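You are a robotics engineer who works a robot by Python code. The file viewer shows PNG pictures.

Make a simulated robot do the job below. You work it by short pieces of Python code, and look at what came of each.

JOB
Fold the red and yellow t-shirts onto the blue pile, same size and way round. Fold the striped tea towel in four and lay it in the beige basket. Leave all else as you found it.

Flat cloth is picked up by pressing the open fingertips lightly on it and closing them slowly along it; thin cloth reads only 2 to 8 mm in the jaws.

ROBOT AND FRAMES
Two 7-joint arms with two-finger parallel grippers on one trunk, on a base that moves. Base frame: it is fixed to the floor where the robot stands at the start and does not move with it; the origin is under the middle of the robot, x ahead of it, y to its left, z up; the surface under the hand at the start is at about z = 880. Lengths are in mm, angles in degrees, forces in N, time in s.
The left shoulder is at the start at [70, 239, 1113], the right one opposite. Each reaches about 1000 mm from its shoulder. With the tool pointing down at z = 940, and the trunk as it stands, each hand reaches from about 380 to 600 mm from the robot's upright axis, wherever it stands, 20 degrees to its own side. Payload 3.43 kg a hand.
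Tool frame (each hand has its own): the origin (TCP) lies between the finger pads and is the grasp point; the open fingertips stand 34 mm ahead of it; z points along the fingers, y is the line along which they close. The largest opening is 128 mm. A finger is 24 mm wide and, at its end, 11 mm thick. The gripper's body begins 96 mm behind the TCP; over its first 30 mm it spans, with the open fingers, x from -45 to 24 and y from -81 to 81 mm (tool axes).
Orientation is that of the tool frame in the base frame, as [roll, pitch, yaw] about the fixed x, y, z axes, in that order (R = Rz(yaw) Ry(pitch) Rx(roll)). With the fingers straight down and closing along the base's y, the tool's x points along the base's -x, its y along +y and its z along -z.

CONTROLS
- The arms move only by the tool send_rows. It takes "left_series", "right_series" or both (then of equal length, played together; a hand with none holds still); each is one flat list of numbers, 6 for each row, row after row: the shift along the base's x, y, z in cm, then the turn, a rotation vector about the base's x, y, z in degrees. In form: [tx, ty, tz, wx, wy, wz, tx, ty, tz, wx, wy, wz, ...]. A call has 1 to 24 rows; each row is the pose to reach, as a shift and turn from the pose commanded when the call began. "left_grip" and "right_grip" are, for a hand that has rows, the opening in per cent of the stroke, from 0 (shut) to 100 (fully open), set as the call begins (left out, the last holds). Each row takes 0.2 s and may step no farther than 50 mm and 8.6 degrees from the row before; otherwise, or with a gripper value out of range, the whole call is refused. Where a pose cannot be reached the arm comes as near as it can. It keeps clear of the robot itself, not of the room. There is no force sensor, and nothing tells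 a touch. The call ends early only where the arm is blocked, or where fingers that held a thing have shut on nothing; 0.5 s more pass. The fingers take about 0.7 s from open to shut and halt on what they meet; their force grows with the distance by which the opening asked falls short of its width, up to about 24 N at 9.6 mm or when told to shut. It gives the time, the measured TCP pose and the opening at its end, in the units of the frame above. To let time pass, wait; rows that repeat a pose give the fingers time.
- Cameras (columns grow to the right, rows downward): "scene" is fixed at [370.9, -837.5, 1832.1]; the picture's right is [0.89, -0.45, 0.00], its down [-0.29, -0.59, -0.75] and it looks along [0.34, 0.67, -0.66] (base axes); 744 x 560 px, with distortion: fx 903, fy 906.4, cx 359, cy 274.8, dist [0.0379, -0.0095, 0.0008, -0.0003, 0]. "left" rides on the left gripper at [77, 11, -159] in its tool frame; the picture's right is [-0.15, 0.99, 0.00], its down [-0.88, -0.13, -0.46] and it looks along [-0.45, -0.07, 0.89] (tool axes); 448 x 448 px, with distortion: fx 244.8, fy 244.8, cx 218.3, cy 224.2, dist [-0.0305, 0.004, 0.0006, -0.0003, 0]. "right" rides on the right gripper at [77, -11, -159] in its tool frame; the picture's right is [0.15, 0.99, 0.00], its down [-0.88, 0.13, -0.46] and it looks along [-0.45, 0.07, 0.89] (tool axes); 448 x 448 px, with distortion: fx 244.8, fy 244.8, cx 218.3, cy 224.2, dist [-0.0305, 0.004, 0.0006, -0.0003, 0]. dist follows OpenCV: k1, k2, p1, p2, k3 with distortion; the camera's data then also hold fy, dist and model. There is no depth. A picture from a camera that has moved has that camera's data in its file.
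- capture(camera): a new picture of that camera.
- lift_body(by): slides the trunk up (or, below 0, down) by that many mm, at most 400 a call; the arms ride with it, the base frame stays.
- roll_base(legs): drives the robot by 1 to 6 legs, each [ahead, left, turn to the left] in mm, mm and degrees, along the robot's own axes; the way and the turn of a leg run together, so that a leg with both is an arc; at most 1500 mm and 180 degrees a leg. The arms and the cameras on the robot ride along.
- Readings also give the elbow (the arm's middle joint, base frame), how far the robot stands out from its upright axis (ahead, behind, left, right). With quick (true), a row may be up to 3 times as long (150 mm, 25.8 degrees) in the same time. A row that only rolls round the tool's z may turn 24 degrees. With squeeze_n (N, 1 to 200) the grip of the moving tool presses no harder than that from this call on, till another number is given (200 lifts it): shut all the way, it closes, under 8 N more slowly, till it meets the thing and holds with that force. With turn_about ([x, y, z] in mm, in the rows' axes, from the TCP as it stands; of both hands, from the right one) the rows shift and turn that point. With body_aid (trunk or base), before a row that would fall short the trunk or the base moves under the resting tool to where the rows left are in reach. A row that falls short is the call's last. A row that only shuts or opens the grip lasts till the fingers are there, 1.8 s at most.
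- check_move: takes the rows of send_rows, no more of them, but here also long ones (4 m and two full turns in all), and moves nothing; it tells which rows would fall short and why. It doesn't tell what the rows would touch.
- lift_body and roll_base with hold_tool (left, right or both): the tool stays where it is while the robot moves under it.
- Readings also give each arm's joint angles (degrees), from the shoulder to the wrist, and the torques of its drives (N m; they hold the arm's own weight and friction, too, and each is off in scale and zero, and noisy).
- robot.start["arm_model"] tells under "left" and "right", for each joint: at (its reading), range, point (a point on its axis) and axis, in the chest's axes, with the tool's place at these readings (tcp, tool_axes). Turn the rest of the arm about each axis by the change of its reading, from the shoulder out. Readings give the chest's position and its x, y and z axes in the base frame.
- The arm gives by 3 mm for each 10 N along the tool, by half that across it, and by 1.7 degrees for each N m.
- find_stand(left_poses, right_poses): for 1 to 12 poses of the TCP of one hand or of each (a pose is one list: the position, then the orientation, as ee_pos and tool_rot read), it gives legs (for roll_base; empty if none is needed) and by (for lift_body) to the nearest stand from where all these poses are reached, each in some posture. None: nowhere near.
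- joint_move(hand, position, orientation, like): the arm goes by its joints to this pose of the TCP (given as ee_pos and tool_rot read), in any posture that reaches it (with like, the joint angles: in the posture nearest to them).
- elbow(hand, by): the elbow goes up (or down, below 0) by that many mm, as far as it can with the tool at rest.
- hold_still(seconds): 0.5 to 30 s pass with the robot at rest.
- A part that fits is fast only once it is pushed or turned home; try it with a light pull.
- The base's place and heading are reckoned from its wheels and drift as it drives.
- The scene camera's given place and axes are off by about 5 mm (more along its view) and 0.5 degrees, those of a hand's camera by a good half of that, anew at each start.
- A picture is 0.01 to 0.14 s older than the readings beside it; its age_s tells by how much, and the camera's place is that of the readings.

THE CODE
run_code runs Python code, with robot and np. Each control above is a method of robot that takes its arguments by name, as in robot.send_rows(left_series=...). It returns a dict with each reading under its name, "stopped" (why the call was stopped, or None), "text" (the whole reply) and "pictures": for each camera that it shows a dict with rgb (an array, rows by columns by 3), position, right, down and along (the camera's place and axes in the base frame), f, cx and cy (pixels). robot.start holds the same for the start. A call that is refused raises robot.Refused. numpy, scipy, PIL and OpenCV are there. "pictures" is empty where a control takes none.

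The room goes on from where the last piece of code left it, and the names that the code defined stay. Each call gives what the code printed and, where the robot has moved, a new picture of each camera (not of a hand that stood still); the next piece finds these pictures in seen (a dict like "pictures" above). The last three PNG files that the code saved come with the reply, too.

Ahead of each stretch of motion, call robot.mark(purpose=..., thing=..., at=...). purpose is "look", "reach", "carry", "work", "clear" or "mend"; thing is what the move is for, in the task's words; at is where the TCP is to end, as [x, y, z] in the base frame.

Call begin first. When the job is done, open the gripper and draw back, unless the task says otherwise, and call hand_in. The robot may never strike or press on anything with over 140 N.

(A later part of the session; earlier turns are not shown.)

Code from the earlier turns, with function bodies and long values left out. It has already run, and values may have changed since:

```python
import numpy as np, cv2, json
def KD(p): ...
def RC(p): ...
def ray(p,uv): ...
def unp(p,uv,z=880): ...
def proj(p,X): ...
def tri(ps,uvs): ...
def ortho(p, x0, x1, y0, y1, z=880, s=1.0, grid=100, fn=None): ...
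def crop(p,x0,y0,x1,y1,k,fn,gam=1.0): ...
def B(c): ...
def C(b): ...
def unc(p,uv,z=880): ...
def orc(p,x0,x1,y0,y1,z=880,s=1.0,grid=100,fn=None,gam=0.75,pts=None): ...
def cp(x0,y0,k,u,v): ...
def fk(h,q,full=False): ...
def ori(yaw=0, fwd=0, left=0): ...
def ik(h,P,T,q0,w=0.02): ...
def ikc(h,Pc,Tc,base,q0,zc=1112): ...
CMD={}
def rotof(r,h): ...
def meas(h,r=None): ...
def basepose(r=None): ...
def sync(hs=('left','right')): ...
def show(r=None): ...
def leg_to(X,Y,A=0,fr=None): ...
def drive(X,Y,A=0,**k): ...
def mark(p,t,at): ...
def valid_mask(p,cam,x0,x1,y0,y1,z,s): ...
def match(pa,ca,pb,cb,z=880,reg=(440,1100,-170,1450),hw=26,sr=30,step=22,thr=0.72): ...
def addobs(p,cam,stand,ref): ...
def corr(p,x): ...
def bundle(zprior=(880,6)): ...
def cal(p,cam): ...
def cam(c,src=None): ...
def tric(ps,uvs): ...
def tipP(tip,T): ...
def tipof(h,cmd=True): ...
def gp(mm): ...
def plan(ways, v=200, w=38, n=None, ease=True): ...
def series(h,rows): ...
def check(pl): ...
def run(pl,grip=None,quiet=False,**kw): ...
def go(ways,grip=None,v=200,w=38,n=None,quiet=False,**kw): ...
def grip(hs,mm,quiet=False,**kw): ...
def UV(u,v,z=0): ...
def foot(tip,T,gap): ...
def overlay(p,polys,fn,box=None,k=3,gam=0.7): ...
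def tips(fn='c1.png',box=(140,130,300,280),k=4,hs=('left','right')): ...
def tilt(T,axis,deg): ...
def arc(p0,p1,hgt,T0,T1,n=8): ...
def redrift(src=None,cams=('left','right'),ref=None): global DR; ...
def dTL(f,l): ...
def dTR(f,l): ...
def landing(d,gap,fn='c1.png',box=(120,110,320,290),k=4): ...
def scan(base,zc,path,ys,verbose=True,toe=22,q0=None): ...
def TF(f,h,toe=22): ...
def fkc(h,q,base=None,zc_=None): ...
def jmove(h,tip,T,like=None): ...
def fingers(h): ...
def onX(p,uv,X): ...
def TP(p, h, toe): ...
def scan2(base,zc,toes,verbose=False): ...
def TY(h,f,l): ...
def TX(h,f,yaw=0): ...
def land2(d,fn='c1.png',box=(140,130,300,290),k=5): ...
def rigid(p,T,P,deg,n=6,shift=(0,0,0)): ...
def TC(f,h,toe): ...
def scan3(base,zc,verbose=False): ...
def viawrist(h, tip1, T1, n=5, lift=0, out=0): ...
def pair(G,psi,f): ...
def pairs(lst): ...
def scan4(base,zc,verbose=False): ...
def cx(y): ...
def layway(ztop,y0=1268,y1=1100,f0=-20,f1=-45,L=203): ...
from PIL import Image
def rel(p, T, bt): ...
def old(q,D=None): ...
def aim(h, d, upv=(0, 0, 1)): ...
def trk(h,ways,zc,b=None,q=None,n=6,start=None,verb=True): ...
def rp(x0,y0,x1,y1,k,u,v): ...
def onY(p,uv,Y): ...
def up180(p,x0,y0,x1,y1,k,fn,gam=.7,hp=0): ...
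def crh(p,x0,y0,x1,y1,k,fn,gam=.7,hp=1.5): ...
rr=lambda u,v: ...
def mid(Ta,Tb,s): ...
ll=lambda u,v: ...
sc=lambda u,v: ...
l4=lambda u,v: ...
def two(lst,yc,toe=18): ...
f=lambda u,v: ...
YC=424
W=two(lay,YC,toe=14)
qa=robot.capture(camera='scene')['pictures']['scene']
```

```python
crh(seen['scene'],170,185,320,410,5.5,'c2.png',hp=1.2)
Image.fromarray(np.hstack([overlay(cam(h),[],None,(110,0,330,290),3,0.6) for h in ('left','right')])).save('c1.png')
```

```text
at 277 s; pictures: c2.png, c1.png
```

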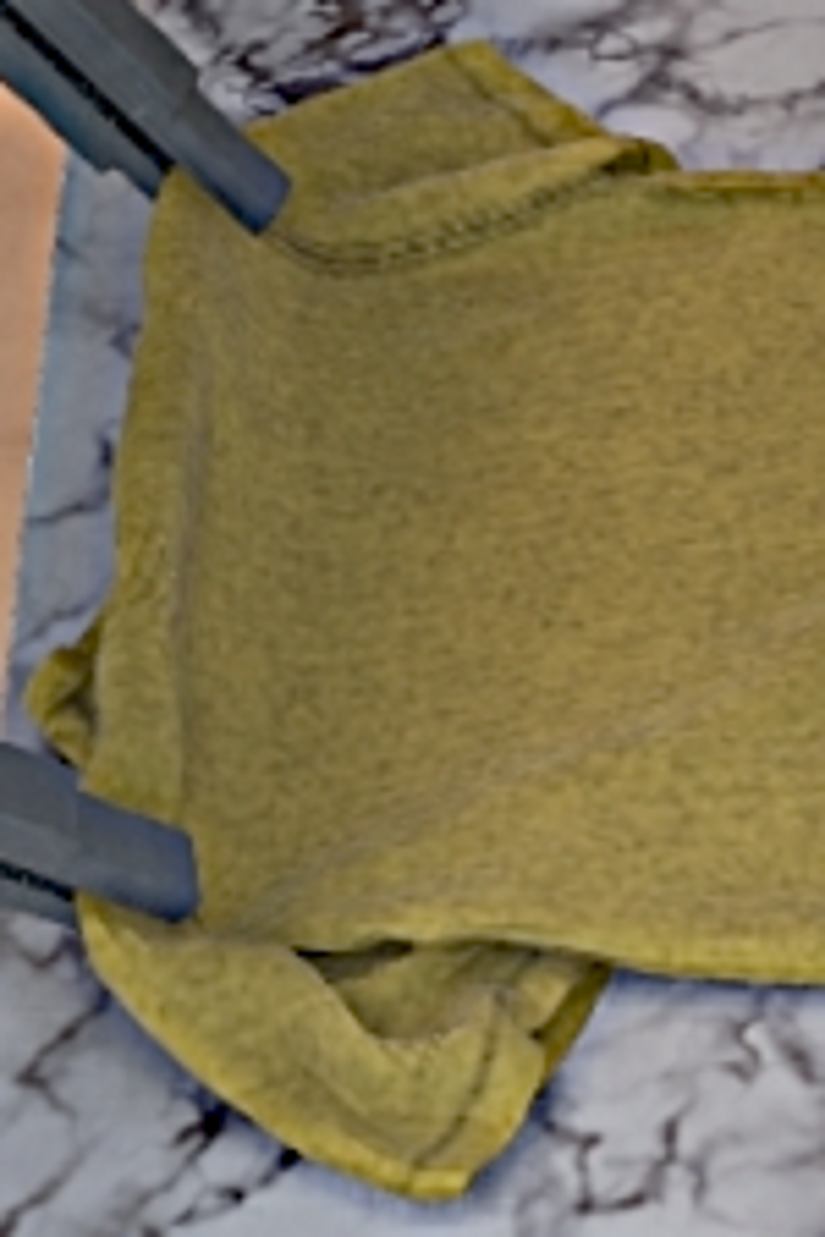

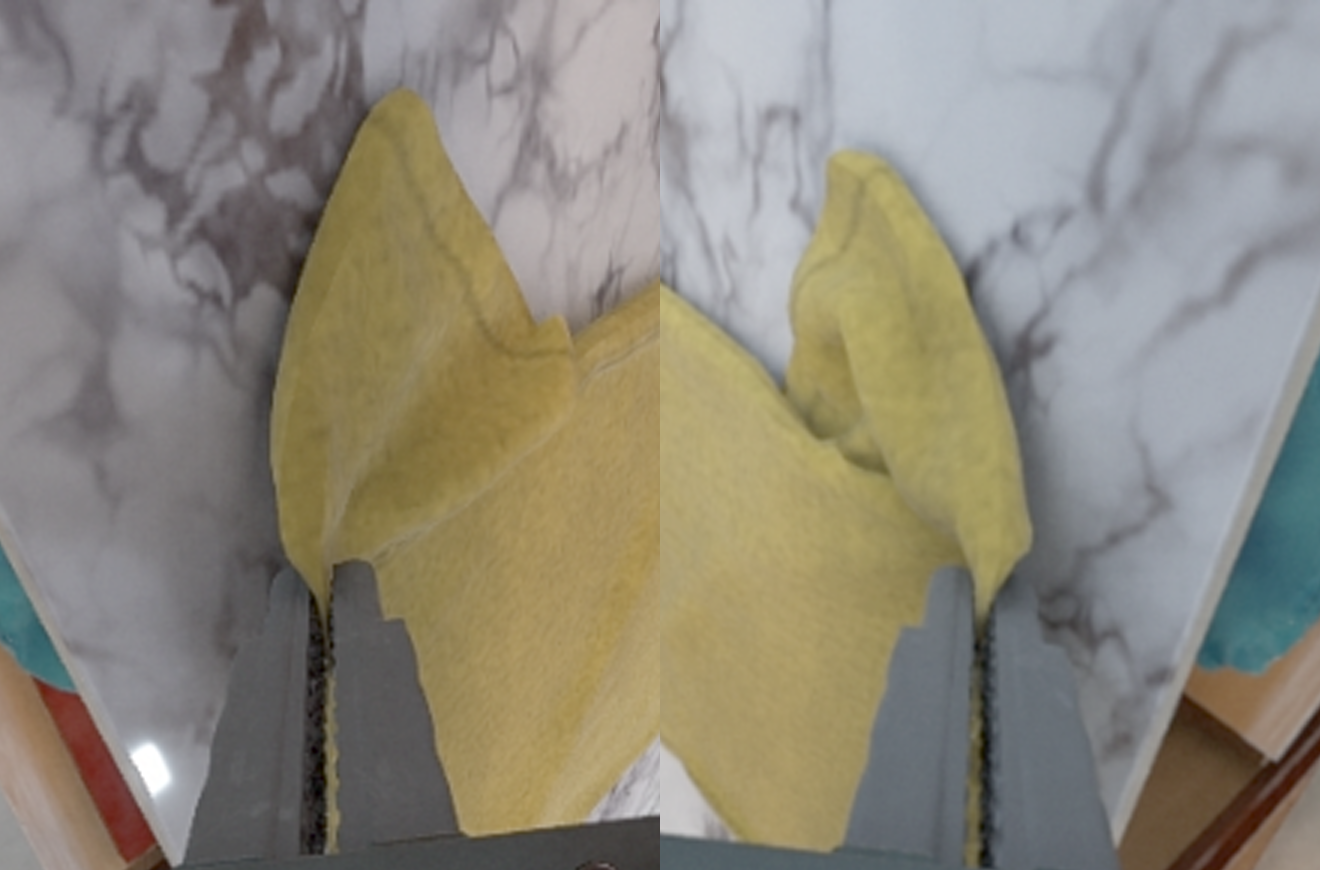

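```python
W={'left':[((514,569,899),TF(57,'left',14))],'right':[((507,288,899),TF(57,'right',14))]}
W2={'left':[((503,572,902),TF(57,'left',14)),((455,582,918),TF(52,'left',14)),((450,590,975),TF(30,'left',8)),((520,620,1030),TF(8,'left',0))],
    'right':[((496,285,902),TF(57,'right',14)),((448,275,918),TF(52,'right',14)),((445,270,975),TF(30,'right',8)),((520,260,1030),TF(8,'right',0))]}
for h in W: trk(h,W[h]+W2[h],1399)
print([f.round(1) for f in foot(np.array(W['left'][0][0],float),W['left'][0][1],16)])
pl=plan({h:W[h]+W2[h] for h in W}); r=check(pl)
```

```text
left [514 569 899] [  39.   46. -115.  132.  -40.  -82.   18.] 0.0 0.0 elbow [ 363.  949. 1144.]
left [503 572 902] [  38.   47. -116.  133.  -41.  -83.   18.] 0.0 0.0 elbow [ 357.  952. 1143.]
left [455 582 918] [  36.   49. -118.  141.  -40.  -86.   15.] 0.0 0.0 elbow [ 339.  966. 1147.]
left [450 590 975] [  81.   30. -144.  141.    8.  -78.   45.] 84.9 2.5 elbow [ 546.  857. 1314.]
left [ 520  620 1030] [ 113.   31. -144.  141.   60.  -52.   24.] 0.7 0.1 elbow [ 530.  864. 1526.]
right [507 288 899] [  45.   41. -124.  132.  -38.  -88.   23.] 0.0 0.0 elbow [ 399.  -79. 1146.]
right [496 285 902] [  44.   41. -125.  133.  -40.  -89.   22.] 0.0 0.0 elbow [ 393.  -82. 1144.]
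right [448 275 918] [  42.   43. -127.  141.  -39.  -93.   20.] 0.0 0.0 elbow [ 377.  -94. 1142.]
right [445 270 975] [ -19.  -17.   -5.  141.   -9.  -95. -100.] 82.2 2.6 elbow [  67.  309. 1003.]
right [ 520  260 1030] [  -5.  -20.   -8.  141.  -27. -112. -104.] 66.1 15.2 elbow [170. 332. 998.]
[array([[520.8, 580.6, 904.1],
       [526.8, 580.6, 913.4],
       [521.9, 557.4, 916.5],
       [515.9, 557.4, 907.3]]), array([[512.1, 580.6, 890.7],
       [506.1, 580.6, 881.5],
       [501.2, 557.4, 884.6],
       [507.2, 557.4, 893.9]])]
left hand would fall short: row 5, 6, 7, 8, 9, 10 (row 5: joint 4 at its end (1 is at the shoulder); short by 18.0 mm and 6.0 degrees; another posture of the arm reaches the last pose; with body_aid the robot looks for a place from which the rows are in reach)
right hand would fall short: row 5, 6, 7, 8, 9, 10 (row 5: joint 4 at its end (1 is at the shoulder); short by 18.0 mm and 6.0 degrees; another posture of the arm reaches the last pose; with body_aid the robot looks for a place from which the rows are in reach)
at 277 s; pictures: scene
```

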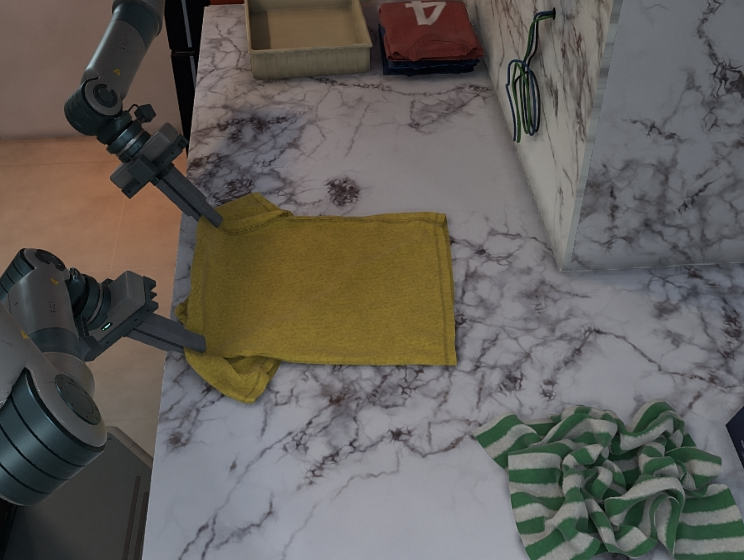

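```python
W={'left':[((514,569,900),TF(55,'left',14))],'right':[((507,288,900),TF(55,'right',14))]}
W2={'left':[((508,573,902),TF(55,'left',14)),((466,600,914),TF(55,'left',14)),((490,690,950),TF(48,'left',12)),((585,700,1000),TF(15,'left',4))],
    'right':[((501,284,902),TF(55,'right',14)),((461,255,914),TF(55,'right',14)),((490,160,950),TF(48,'right',12)),((585,160,1000),TF(15,'right',4))]}
for h in W: trk(h,W[h]+W2[h],1399)
pl=plan({h:W[h]+W2[h] for h in W}); r=check(pl)
if 'every row' in r['text']:
    go(W,v=60,w=30,quiet=True)
    mark('clear','yellow t-shirt',(585,700,1030))
    go(W2,v=[20,110,170,170],w=38,grip=17,squeeze_n=200)
```

```text
left [514 569 900] [  40.   47. -115.  133.  -37.  -81.   18.] 0.0 0.0 elbow [ 367.  951. 1148.]
left [508 573 902] [  39.   47. -115.  134.  -38.  -81.   18.] 0.0 0.0 elbow [ 362.  955. 1150.]
left [466 600 914] [  36.   52. -119.  138.  -44.  -83.   18.] 0.0 0.0 elbow [ 332.  980. 1159.]
left [490 690 950] [  52.   69. -124.  141.  -35.  -65.   23.] 14.9 1.4 elbow [ 306. 1050. 1275.]
left [ 585  700 1000] [ 109.   51. -144.  133.   51.  -50.    5.] 0.0 0.0 elbow [ 454.  979. 1467.]
right [507 288 900] [  46.   41. -124.  133.  -35.  -87.   22.] 0.0 0.0 elbow [ 402.  -81. 1151.]
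right [501 284 902] [  46.   42. -125.  134.  -36.  -88.   22.] 0.0 0.0 elbow [ 398.  -85. 1151.]
right [461 255 914] [  43.   46. -128.  138.  -43.  -90.   22.] 0.0 0.0 elbow [ 369. -112. 1157.]
right [490 160 950] [ 17.  70. -82. 141. -27. -58.   6.] 15.4 1.4 elbow [ 224. -211. 1233.]
right [ 585  160 1000] [  29.   48.  -39.  133.   50. -101.  -33.] 0.0 0.0 elbow [ 338. -124. 1148.]
left hand would fall short: row 7, 8, 9, 10, 11, 12 (row 7: joint 4 at its end (1 is at the shoulder); short by 15.0 mm and 2.0 degrees; another posture of the arm reaches the last pose; with body_aid the robot looks for a place from which the rows are in reach)
right hand would fall short: row 7, 8, 9, 10, 11, 12 (row 7: joint 4 at its end (1 is at the shoulder); short by 15.0 mm and 2.0 degrees; another posture of the arm reaches the last pose; with body_aid the robot looks for a place from which the rows are in reach)
at 277 s; pictures: scene
```

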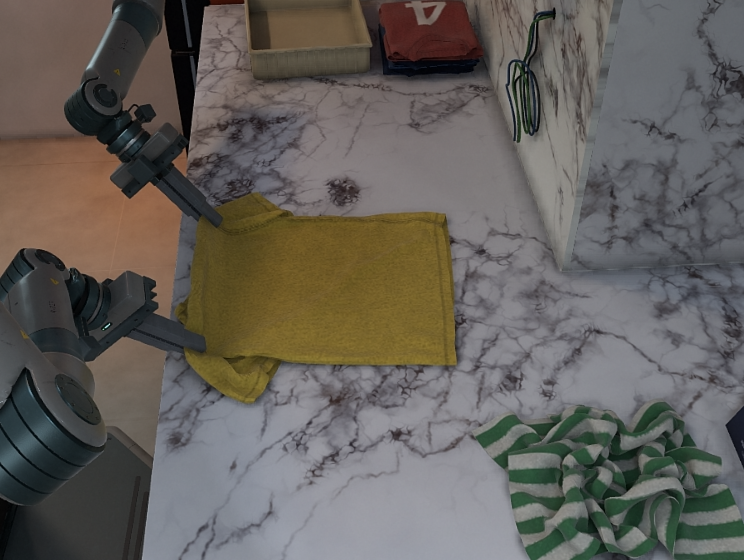

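```python
W2={'left':[((508,573,902),TF(55,'left',14)),((468,603,912),TF(55,'left',14)),((515,712,938),TF(52,'left',14)),((625,715,985),TF(18,'left',5))],
    'right':[((501,284,902),TF(55,'right',14)),((463,252,912),TF(55,'right',14)),((515,135,938),TF(52,'right',14)),((625,140,985),TF(18,'right',5))]}
for h in W: print(trk(h,W[h]+W2[h],1399,verb=False))
pl=plan({h:W[h]+W2[h] for h in W}); r=check(pl)
if 'every row' in r['text']:
    go(W,v=60,w=30,quiet=True)
    mark('clear','yellow t-shirt',(615,715,1015))
    go(W2,v=[20,110,170,170],w=38,grip=17,squeeze_n=200)
```

```text
(array([  87.14490509,   61.03390367, -116.1512526 ,  126.98387649,   53.12637519,  -58.66994001,  -12.49740823]), np.float64(0.00558408834626564))
(array([ 100.34276049,   52.85737165, -134.27325004,  126.81989111,   50.9283031 ,  -50.33766115,   -2.00478789]), np.float64(0.005402372838809106))
every row is in reach
t 282.1 stopped None base [101.6 420.6  -0.4] chest z 1398.5
  left [ 614.5  718.7 1017.8] zdir [ 0.31 -0.09 -0.95] ydir [ 0.95 -0.01  0.31] gap 17.1 q [88, 61, -117, 128, 53, -59, -12] err [0.  0.8 0.6]
  right [ 614.3  137.2 1017.5] zdir [ 0.31  0.09 -0.95] ydir [-0.95  0.   -0.31] gap 16.9 q [91, 58, -121, 127, 53, -57, -9] err [-0.3  0.2  0.3]
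at 282 s; pictures: scene, right, left
```

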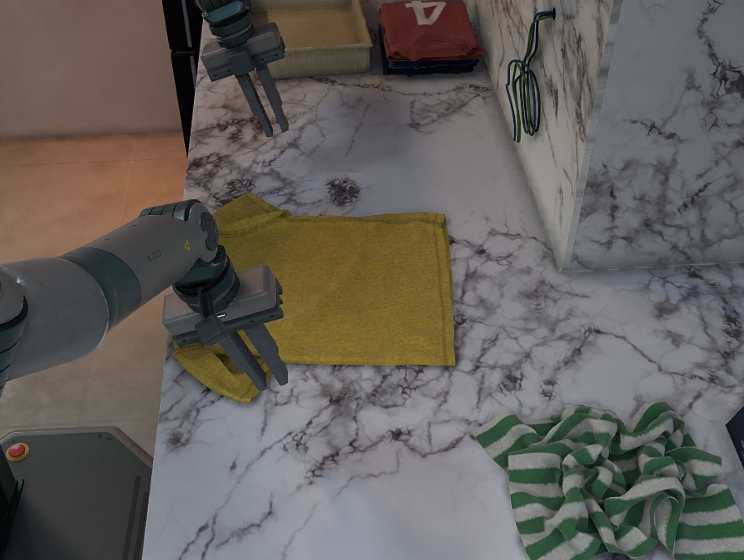

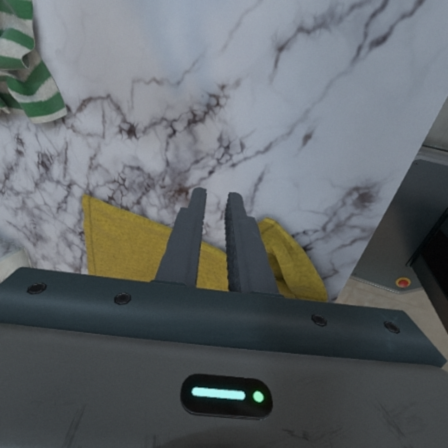

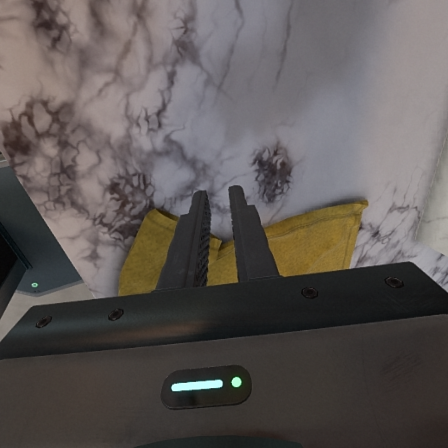

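```python
redrift()
S=cam('scene');R=cam('right');L=cam('left')
a=orc(S,420,950,150,720,z=882,s=1.6,gam=.7); Image.fromarray(a).save('c1.png')
b=orc(R,420,950,150,400,z=882,s=1.6,gam=.7); c=orc(L,420,950,500,750,z=882,s=1.6,gam=.6); Image.fromarray(np.hstack([c,b])).save('c2.png')
print(unc(R,(84,194),882),unc(R,(268,219),884),unc(L,(368,200),882),unc(L,(151,208),884))
print(unc(S,(455,366),882),unc(S,(250,403),884),unc(S,(445,212),882),unc(S,(251,192),884))
```

```text
n 349 extra drift [-8.67  9.34 -0.48] median [-13.5   7.8]
DR [  0.07 -14.93  -1.65]
[874.92394894 246.19358967 882.        ] [580.34262117 194.33450176 884.        ] [910.73308301 586.20437561 882.        ] [563.37268116 683.20543151 884.        ]
[876.02503203 244.17386956 882.        ] [585.62700693 192.21181301 884.        ] [907.61292455 602.09591397 882.        ] [570.83551884 679.89231395 884.        ]
at 282 s; pictures: c1.png, c2.png
```

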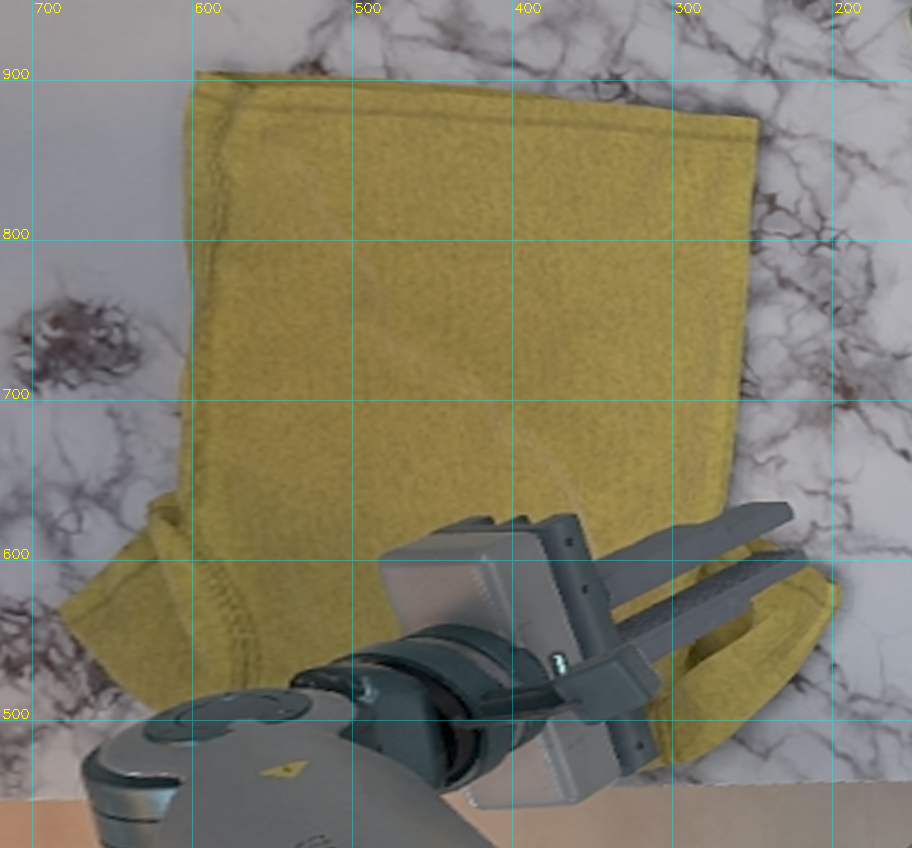

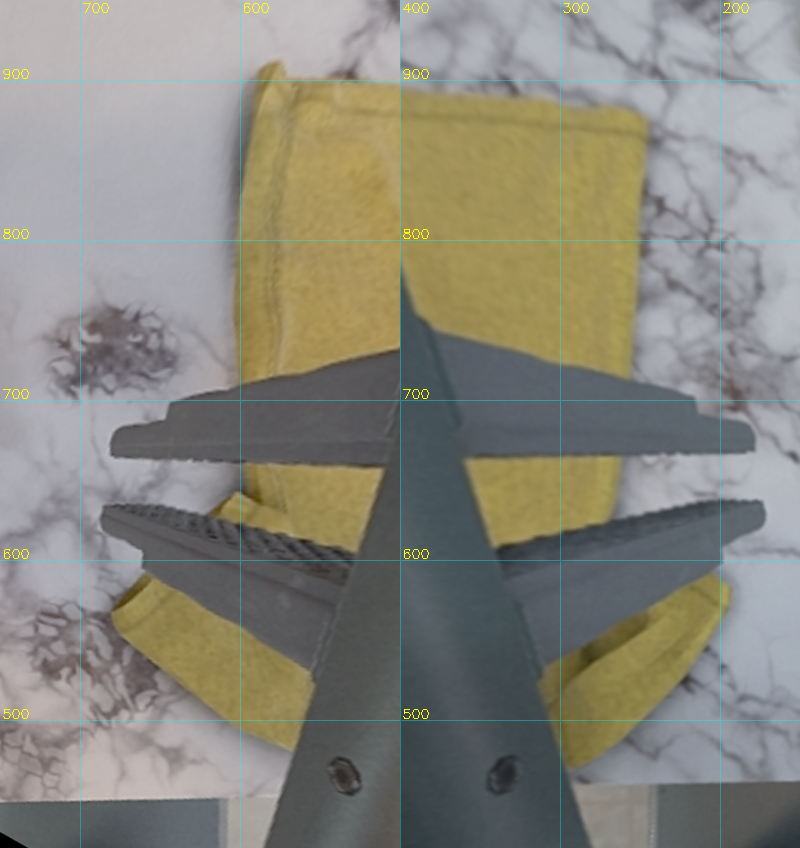

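```python
def foldways(side):
    if side=='R':
        return {'left':[((860,258,882),TY('left',16,5)),((862,335,950),TY('left',16,-12)),((868,410,895),TY('left',16,-32))],
                'right':[((575,205,882),TY('right',0,5)),((580,360,1005),TY('right',0,-12)),((592,510,898),TY('right',0,-32))]}
    return {'left':[((890,585,882),TY('left',14,-5)),((885,515,950),TY('left',14,12)),((880,440,900),TY('left',14,32))],
            'right':[((566,672,882),TY('right',0,-5)),((558,520,1005),TY('right',0,12)),((548,385,900),TY('right',0,32))]}
for bt,zc in [((150,445,0),1399),((150,445,0),1320),((140,445,0),1260)]:
    o=[]
    for h in('left','right'):
        ws=[((750,450,1000),TY('left',16,0))] if h=='left' else []
        q,wst=trk(h,ws+foldways('R')[h]+foldways('L')[h],zc,b=bt,verb=False,start=(tipof(h)+[bt[0]-102,bt[1]-420,zc-1399],CMD[h][1])); o.append((q.round(0),round(wst,1)))
    print(bt,zc,o)
```

```text
(150, 445, 0) 1399 [(array([  67.,  -19.,  -99.,   26.,   50.,  -86., -129.]), np.float64(20.7)), (array([  58.,   46., -100.,  124.,   56.,  -45.,   83.]), np.float64(0.0))]
(150, 445, 0) 1320 [(array([  75.,  -13., -101.,   44.,   57.,  -95., -123.]), np.float64(1.1)), (array([ 67.,  47., -99., 132.,  62., -50.,  87.]), np.float64(0.0))]
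(140, 445, 0) 1260 [(array([  86.,  -13., -113.,   47.,   75.,  -92., -121.]), np.float64(0.1)), (array([ 75.,  48., -98., 135.,  70., -52.,  88.]), np.float64(0.0))]
at 282 s; pictures: none, as the robot has not moved
```

```python
mark('reach','yellow t-shirt right hem corner and cuff',(860,258,920))
drive(146,445,0)
W={'left':[((770,500,1040),mid(CMD['left'][1],TY('left',16,5),.55)),((858,268,1062),TY('left',16,5))],
   'right':[((625,190,1030),mid(CMD['right'][1],TY('right',0,5),.55)),((580,215,1062),TY('right',0,5))]}
for h in W: trk(h,W[h],1399)
pl=plan(W,v=230,w=42); r=check(pl)
if 'every row' in r['text']: run(pl,grip=38)
```

```text
t 283.9 stopped None base [143.5 446.7  -0.1] chest z 1398.5
  left [ 653.4  746.8 1018.3] zdir [ 0.31 -0.08 -0.95] ydir [0.95 0.   0.31] gap 17.1 q [88, 61, -117, 128, 53, -59, -12] err [0. 0. 0.]
  right [ 658.   164.9 1018.2] zdir [ 0.31  0.09 -0.95] ydir [-0.95 -0.01 -0.31] gap 16.9 q [91, 58, -121, 127, 52, -57, -9] err [0. 0. 0.]
left [ 770  500 1040] [  96.   20. -114.  103.   75.  -66.  -51.] 0.0 0.0 elbow [ 627.  803. 1432.]
left [ 858  268 1062] [  91.  -18. -110.   49.   87.  -74. -112.] 0.0 0.0 elbow [ 613.  527. 1397.]
right [ 625  190 1030] [  92.   55. -112.  131.   69.  -71.   39.] 0.0 0.0 elbow [ 487. -124. 1397.]
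right [ 580  215 1062] [  92.   55. -106.  133.   82.  -74.   79.] 0.0 0.0 elbow [ 485. -125. 1403.]
every row is in reach
t 287.9 stopped None base [143.5 446.7  -0.1] chest z 1397.8
  left [ 850.3  265.2 1094.3] zdir [ 0.28  0.09 -0.96] ydir [-0.   -1.   -0.09] gap 38.1 q [92, -17, -110, 51, 87, -74, -111] err [ 1.7  0.1 -0.3]
  right [ 581.3  211.4 1095.1] zdir [ 0.    0.09 -1.  ] ydir [-0.    1.    0.09] gap 38.0 q [92, 55, -105, 134, 82, -75, 80] err [ 1.3 -0.7 -0.8]
at 288 s; pictures: scene, right, left
```

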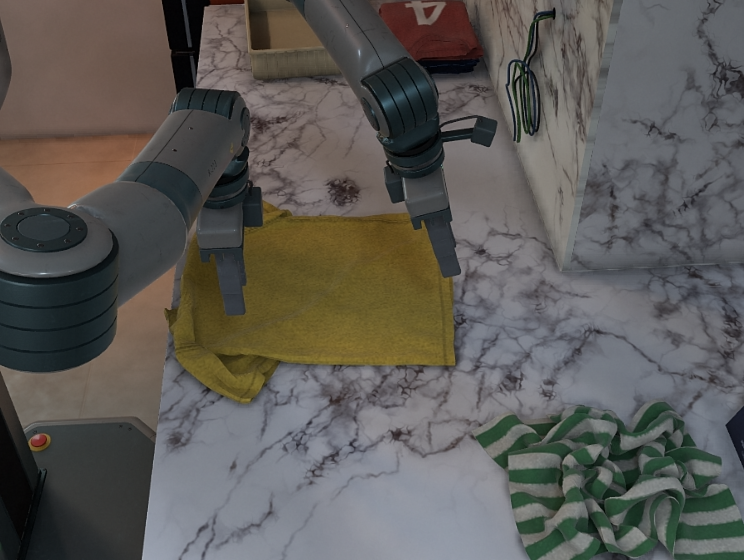

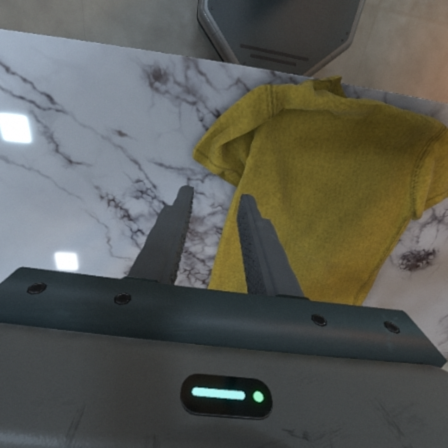

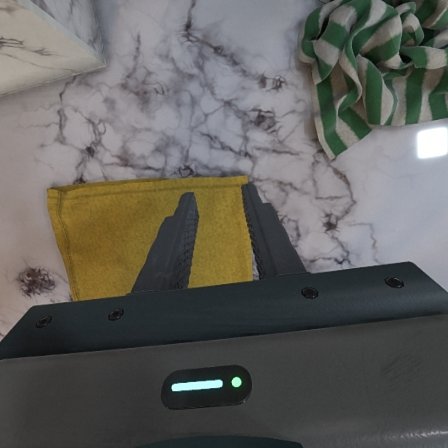

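```python
redrift()
up180(seen['right'],180,55,448,235,5,'c1.png',.6,hp=1.2)
crh(seen['scene'],150,190,300,410,5.5,'c2.png',hp=1.2)
orc(cam('right'),400,700,150,720,z=884,s=2.2,gam=.6,fn='c3.png'); H6={k:cam(k) for k in seen}
```

```text
n 397 extra drift [-0.38 -2.89 -0.06] median [-1.1 -3.4]
DR [ -0.32 -17.82  -1.71]
at 288 s; pictures: c1.png, c2.png, c3.png
```

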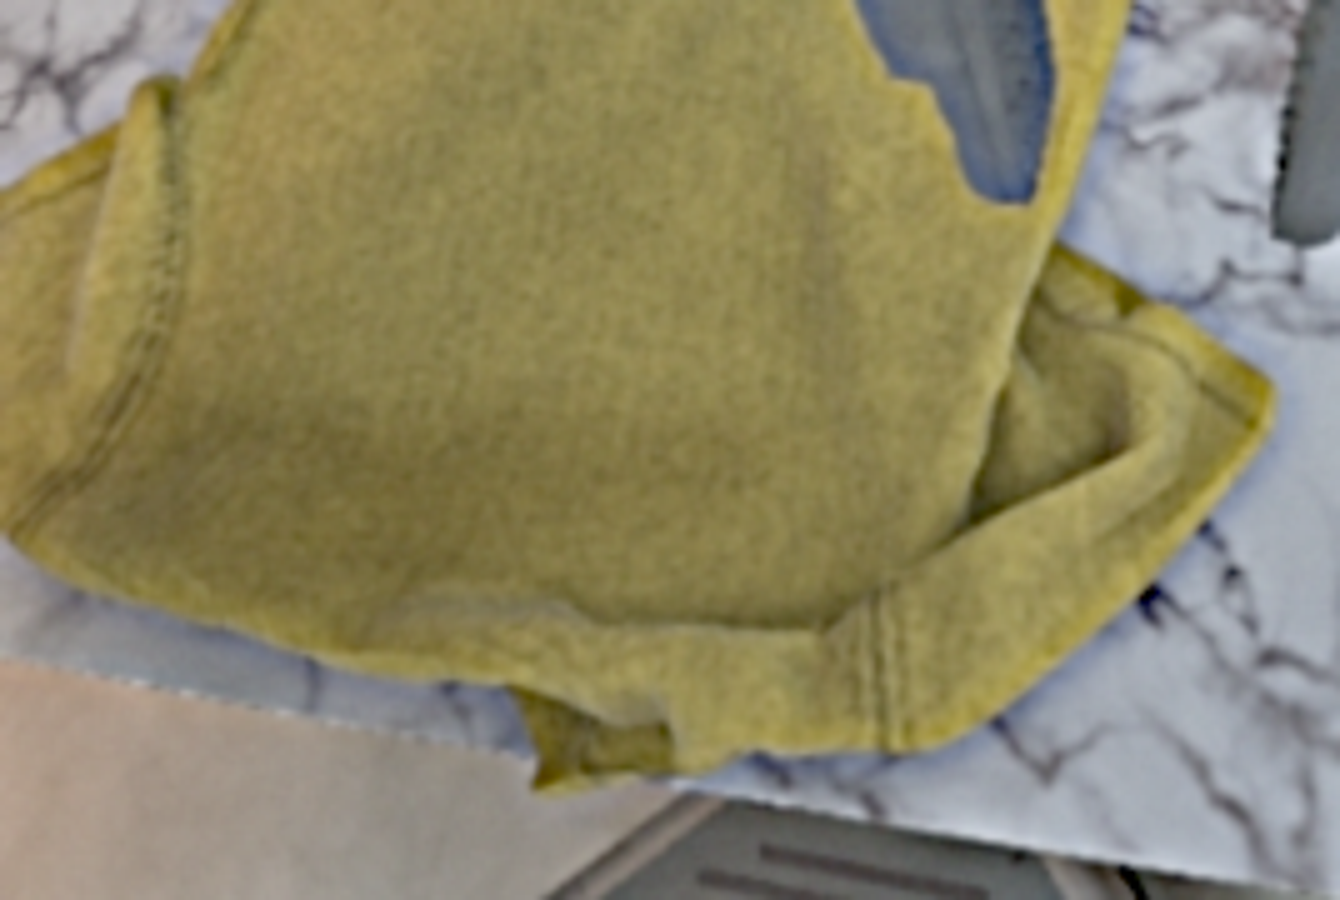

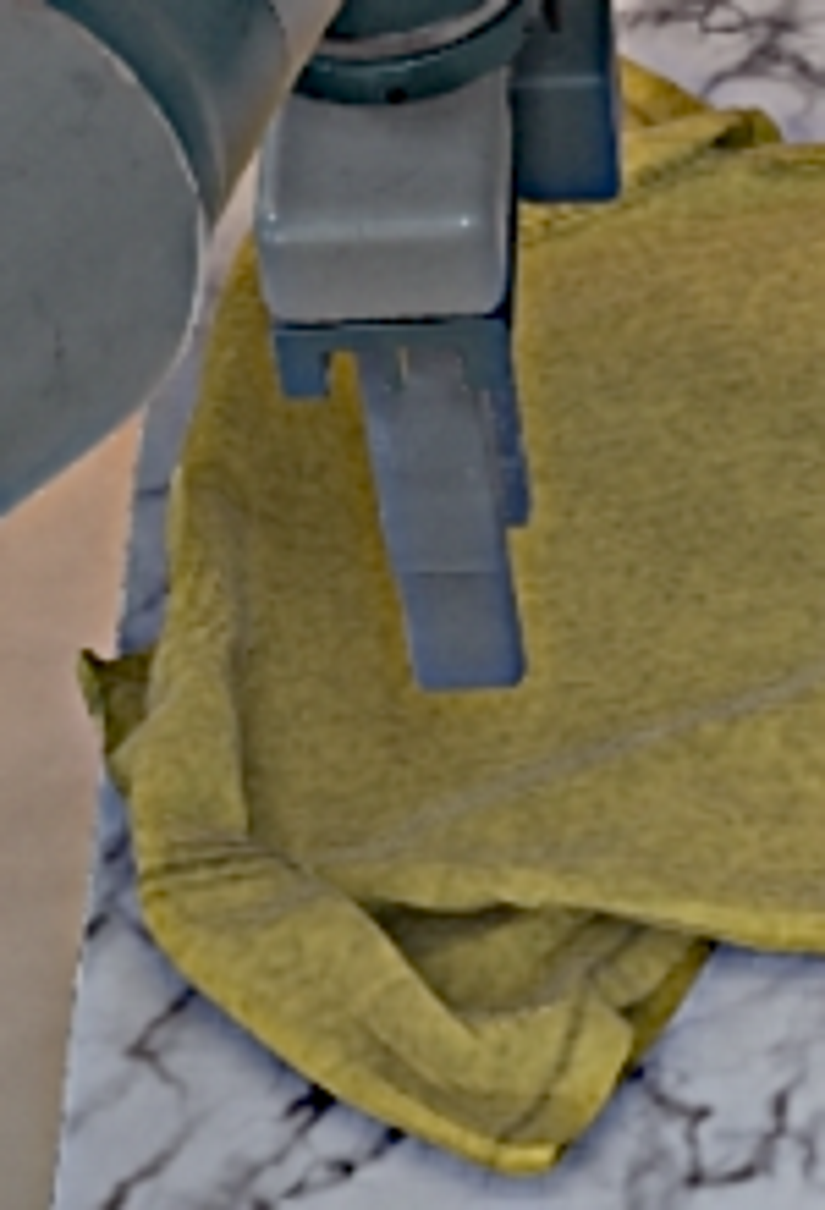

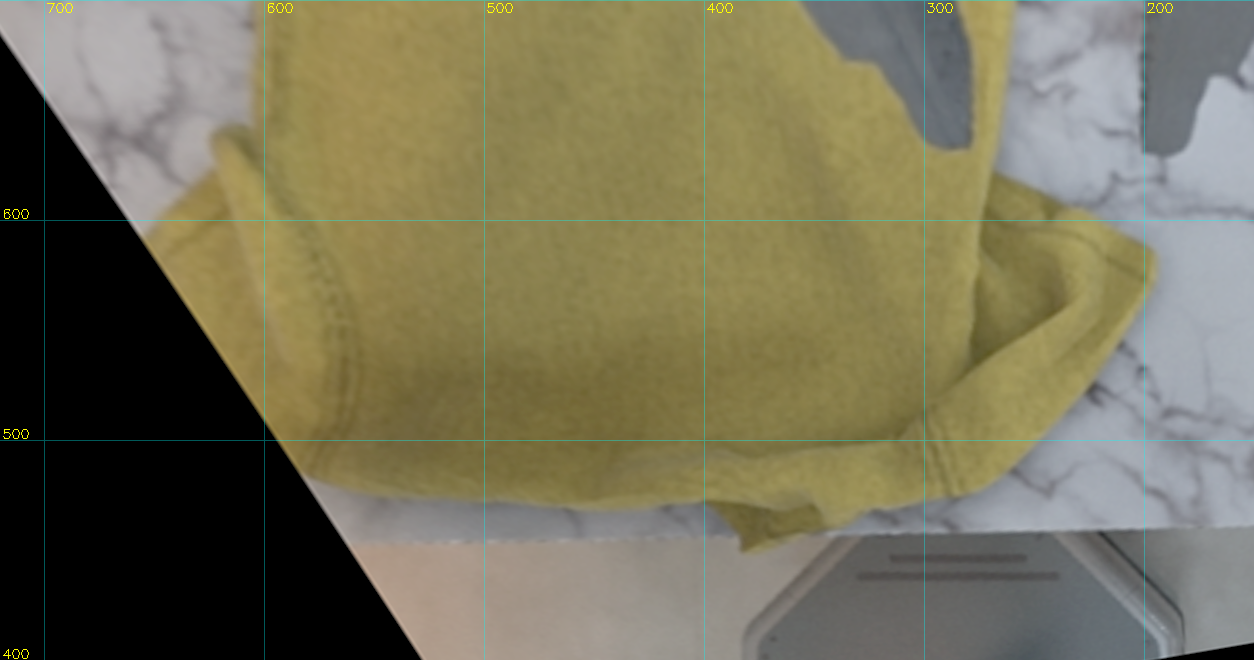

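```python
Tn=TY('right',38,0)
W={'right':[((545,340,1020),mid(CMD['right'][1],Tn,.4)),((490,450,965),Tn)]}
trk('right',W['right'],1399)
pl=plan(W,v=200,w=38); r=check(pl)
mark('mend','yellow t-shirt collar rolled under',(470,450,990))
if 'every row' in r['text']: run(pl,grip=50)
```

```text
right [ 545  340 1020] [ 69.  33. -94. 141.  54. -96. 107.] 13.2 1.6 elbow [ 567.    5. 1264.]
right [490 450 965] [  75.  -10. -132.  138.   36. -112.  157.] 0.0 0.0 elbow [ 613.  305. 1275.]
right hand would fall short: row 5, 6, 7, 8 (row 5: joint 4 at its end (1 is at the shoulder); short by 39.0 mm and 6.0 degrees; another posture of the arm reaches the last pose; with body_aid the robot looks for a place from which the rows are in reach)
at 288 s; pictures: scene
```

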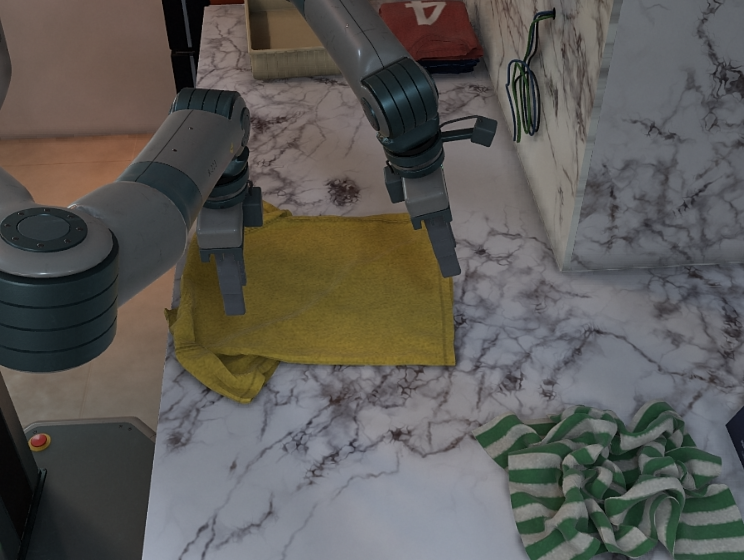

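```python
H7={k:cam(k) for k in seen}
up180(seen['right'],0,20,448,260,3.2,'c1.png',.55,hp=1.2)
```

```text
at 288 s; pictures: c1.png
```

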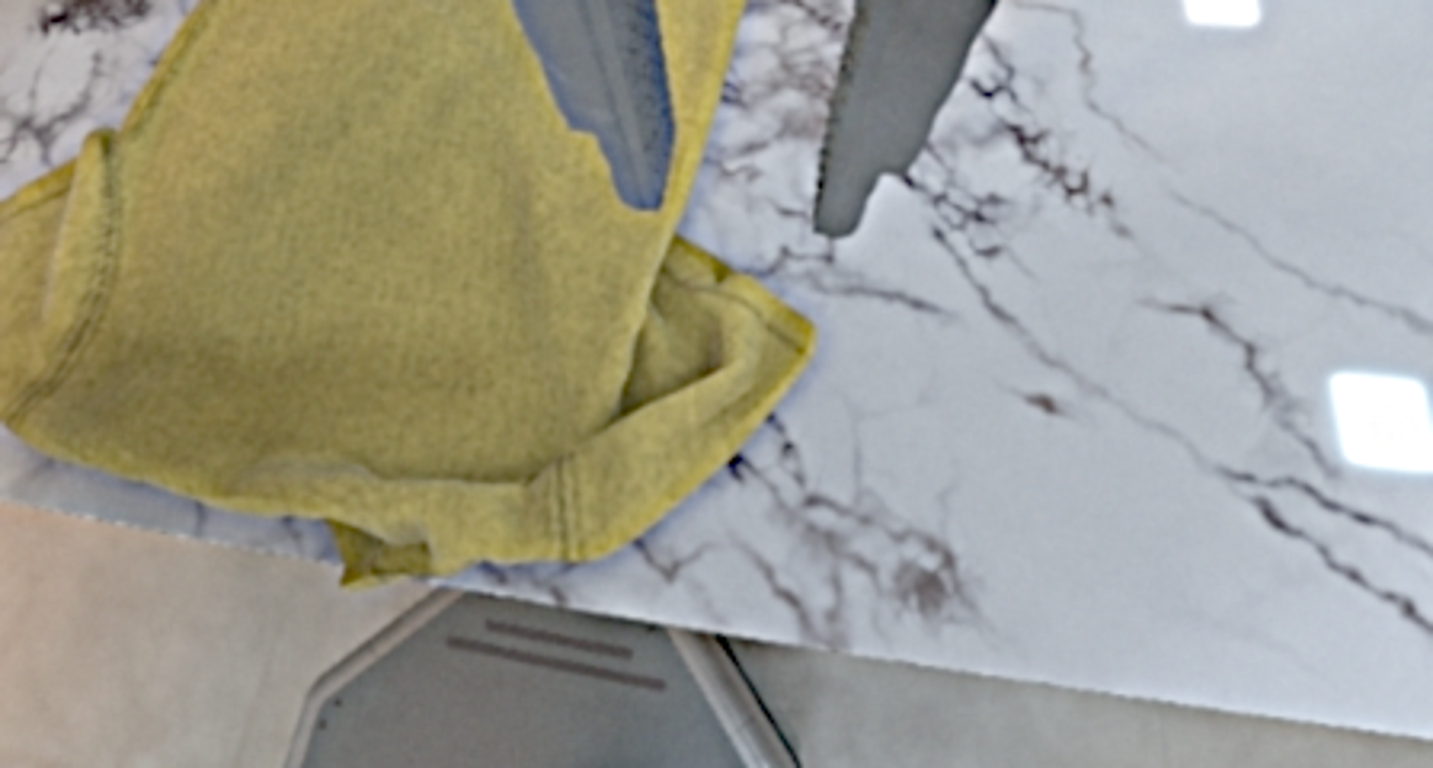

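```python
for f_,l_,yw in [(32,0,0),(32,8,20),(30,10,35)]:
    Tn=tilt(TY('right',f_,l_),[0,0,1],yw)
    W={'right':[((590,340,985),mid(CMD['right'][1],Tn,.35)),((505,470,945),Tn)]}
    print(trk('right',W['right'],1399)[1], (np.array(W['right'][1][0])+Tn@[77,-11,-193]).round(0))
    r=check(plan(W,v=200,w=38))
```

```text
right [590 340 985] [  79.   33. -107.  133.   56.  -79.  105.] 0.0 0.0 elbow [ 580.   -2. 1323.]
right [505 470 945] [  64.    1. -118.  133.   30. -112.  134.] 0.0 0.0 elbow [ 594.  226. 1201.]
0.0026872190536083077 [ 337.  459. 1068.]
every row is in reach
right [590 340 985] [  79.   38. -107.  133.   55.  -73.   96.] 0.0 0.0 elbow [ 564.  -29. 1323.]
right [505 470 945] [  62.   16. -116.  140.   14.  -94.  110.] 0.0 0.0 elbow [ 577.  116. 1190.]
0.0024304814316222284 [ 357.  386. 1065.]
every row is in reach
right [590 340 985] [  79.   39. -107.  132.   58.  -69.   88.] 0.0 0.0 elbow [ 558.  -38. 1327.]
right [505 470 945] [  64.   24. -114.  139.   18.  -77.   93.] 0.0 0.0 elbow [ 569.   59. 1210.]
0.0019293317296712668 [ 390.  349. 1070.]
every row is in reach
at 288 s; pictures: scene
```

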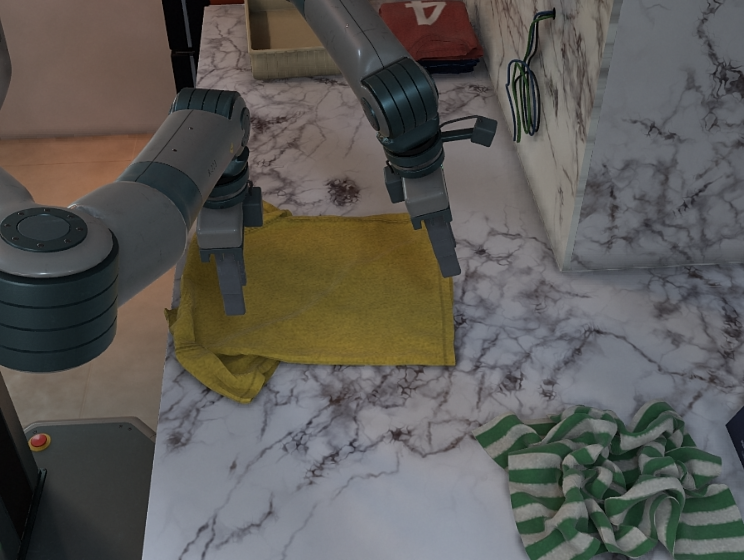

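```python
Tn=tilt(TY('right',32,8),[0,0,1],20)
W={'right':[((590,340,985),mid(CMD['right'][1],Tn,.35)),((505,470,945),Tn)]}
mark('mend','yellow t-shirt collar rolled under',(490,460,975))
go(W,grip=50,v=200)
```

```text
t 291.0 stopped None base [143.5 446.7  -0.1] chest z 1398.5
  left [ 849.9  265.1 1094. ] zdir [ 0.28  0.09 -0.96] ydir [-0.   -1.   -0.09] gap 38.1 q [92, -17, -110, 50, 87, -74, -111] err [ 1.3 -0.1 -0.6]
  right [490.8 460.6 972.7] zdir [ 0.45  0.3  -0.84] ydir [-0.34  0.93  0.15] gap 49.9 q [62, 16, -117, 140, 15, -94, 111] err [ 1.4  0.6 -0.9]
at 291 s; pictures: scene, right
```

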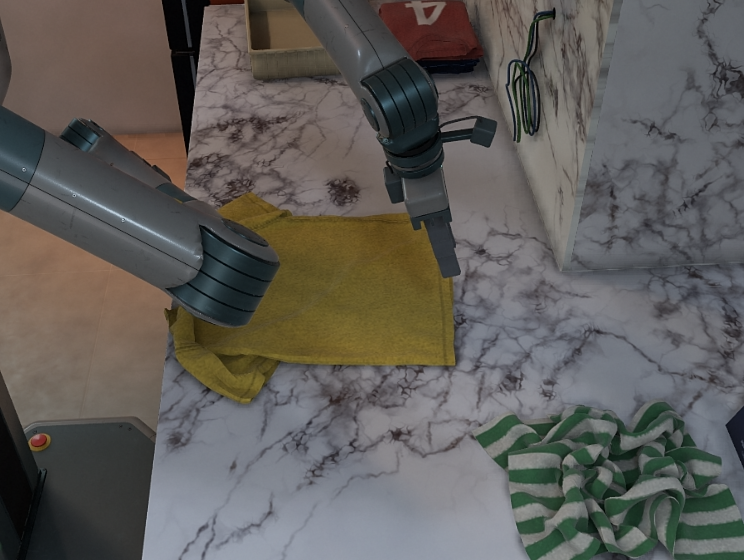

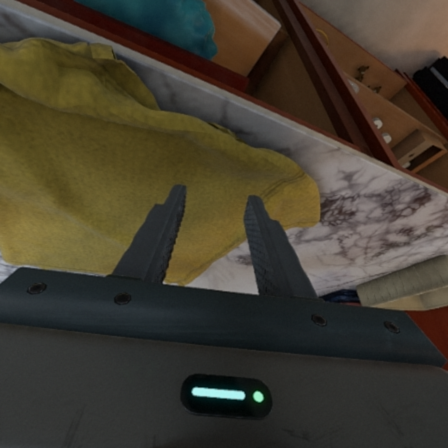

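```python
H7={k:cam(k) for k in seen}
up180(seen['right'],0,20,448,290,3.2,'c1.png',.55,hp=1.2)
```

```text
at 291 s; pictures: c1.png
```

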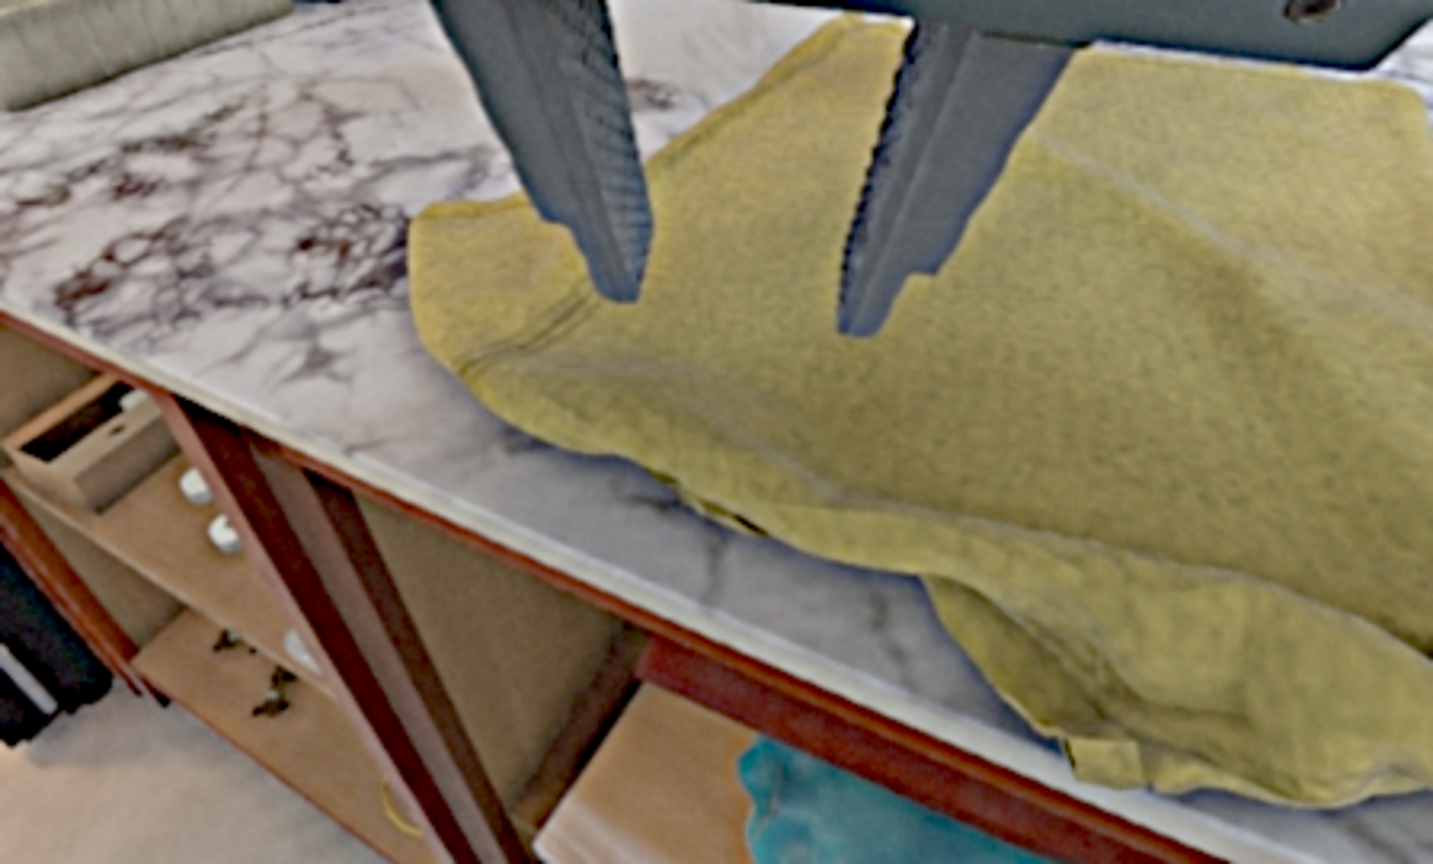

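```python
up180(seen['right'],0,25,330,200,4.5,'c1.png',.5,hp=2)
R7=H7['right'];R6=H6['right']
f7=lambda u,v:rp(0,20,448,290,3.2,u,v); f6=lambda u,v:rp(180,55,448,235,5,u,v)
for n,a,b in [('tip',(1075,775),(535,792)),('cross',(925,577),(512,688)),('Ljn',(465,372),(15,535)),('ridge',(1245,575),(590,622)),('roll',(1210,730),(668,725))]:
    print(n,tric([R7,R6],[f7(*a),f6(*b)]))
for a in [(620,455),(700,510),(760,535),(850,565),(925,580)]: print(a,unc(R7,f7(*a),882).round(0),unc(R7,f7(*a),895).round(0))
for a in [(150,595),(300,655),(400,682),(500,685)]: print(a,unc(R6,f6(*a),882).round(0),unc(R6,f6(*a),900).round(0))
```

```text
tip (array([448.7, 375.3, 892.8]), [array([2.3, 4.2]), array([-1. , -1.5])])
cross (array([475.3, 405.3, 885.5]), [array([-6.4, -9.3]), array([4.2, 3.5])])
Ljn (array([485.6, 567.3, 893.5]), [array([0.3, 0.3]), array([-0.4, -0. ])])
ridge (array([488.8, 355.8, 920.8]), [array([ 8.1, 10.9]), array([-3.4, -4.5])])
roll (array([470.7, 349.3, 885.3]), [array([-0. , -0.1]), array([-0.,  0.])])
(620, 455) [485. 506. 882.] [476. 498. 895.]
(700, 510) [478. 474. 882.] [469. 468. 895.]
(760, 535) [477. 456. 882.] [469. 451. 895.]
(850, 565) [479. 431. 882.] [470. 428. 895.]
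(925, 580) [483. 412. 882.] [474. 410. 895.]
(150, 595) [476. 524. 882.] [478. 508. 900.]
(300, 655) [469. 468. 882.] [471. 454. 900.]
(400, 682) [468. 434. 882.] [469. 422. 900.]
(500, 685) [472. 403. 882.] [473. 393. 900.]
at 291 s; pictures: c1.png
```

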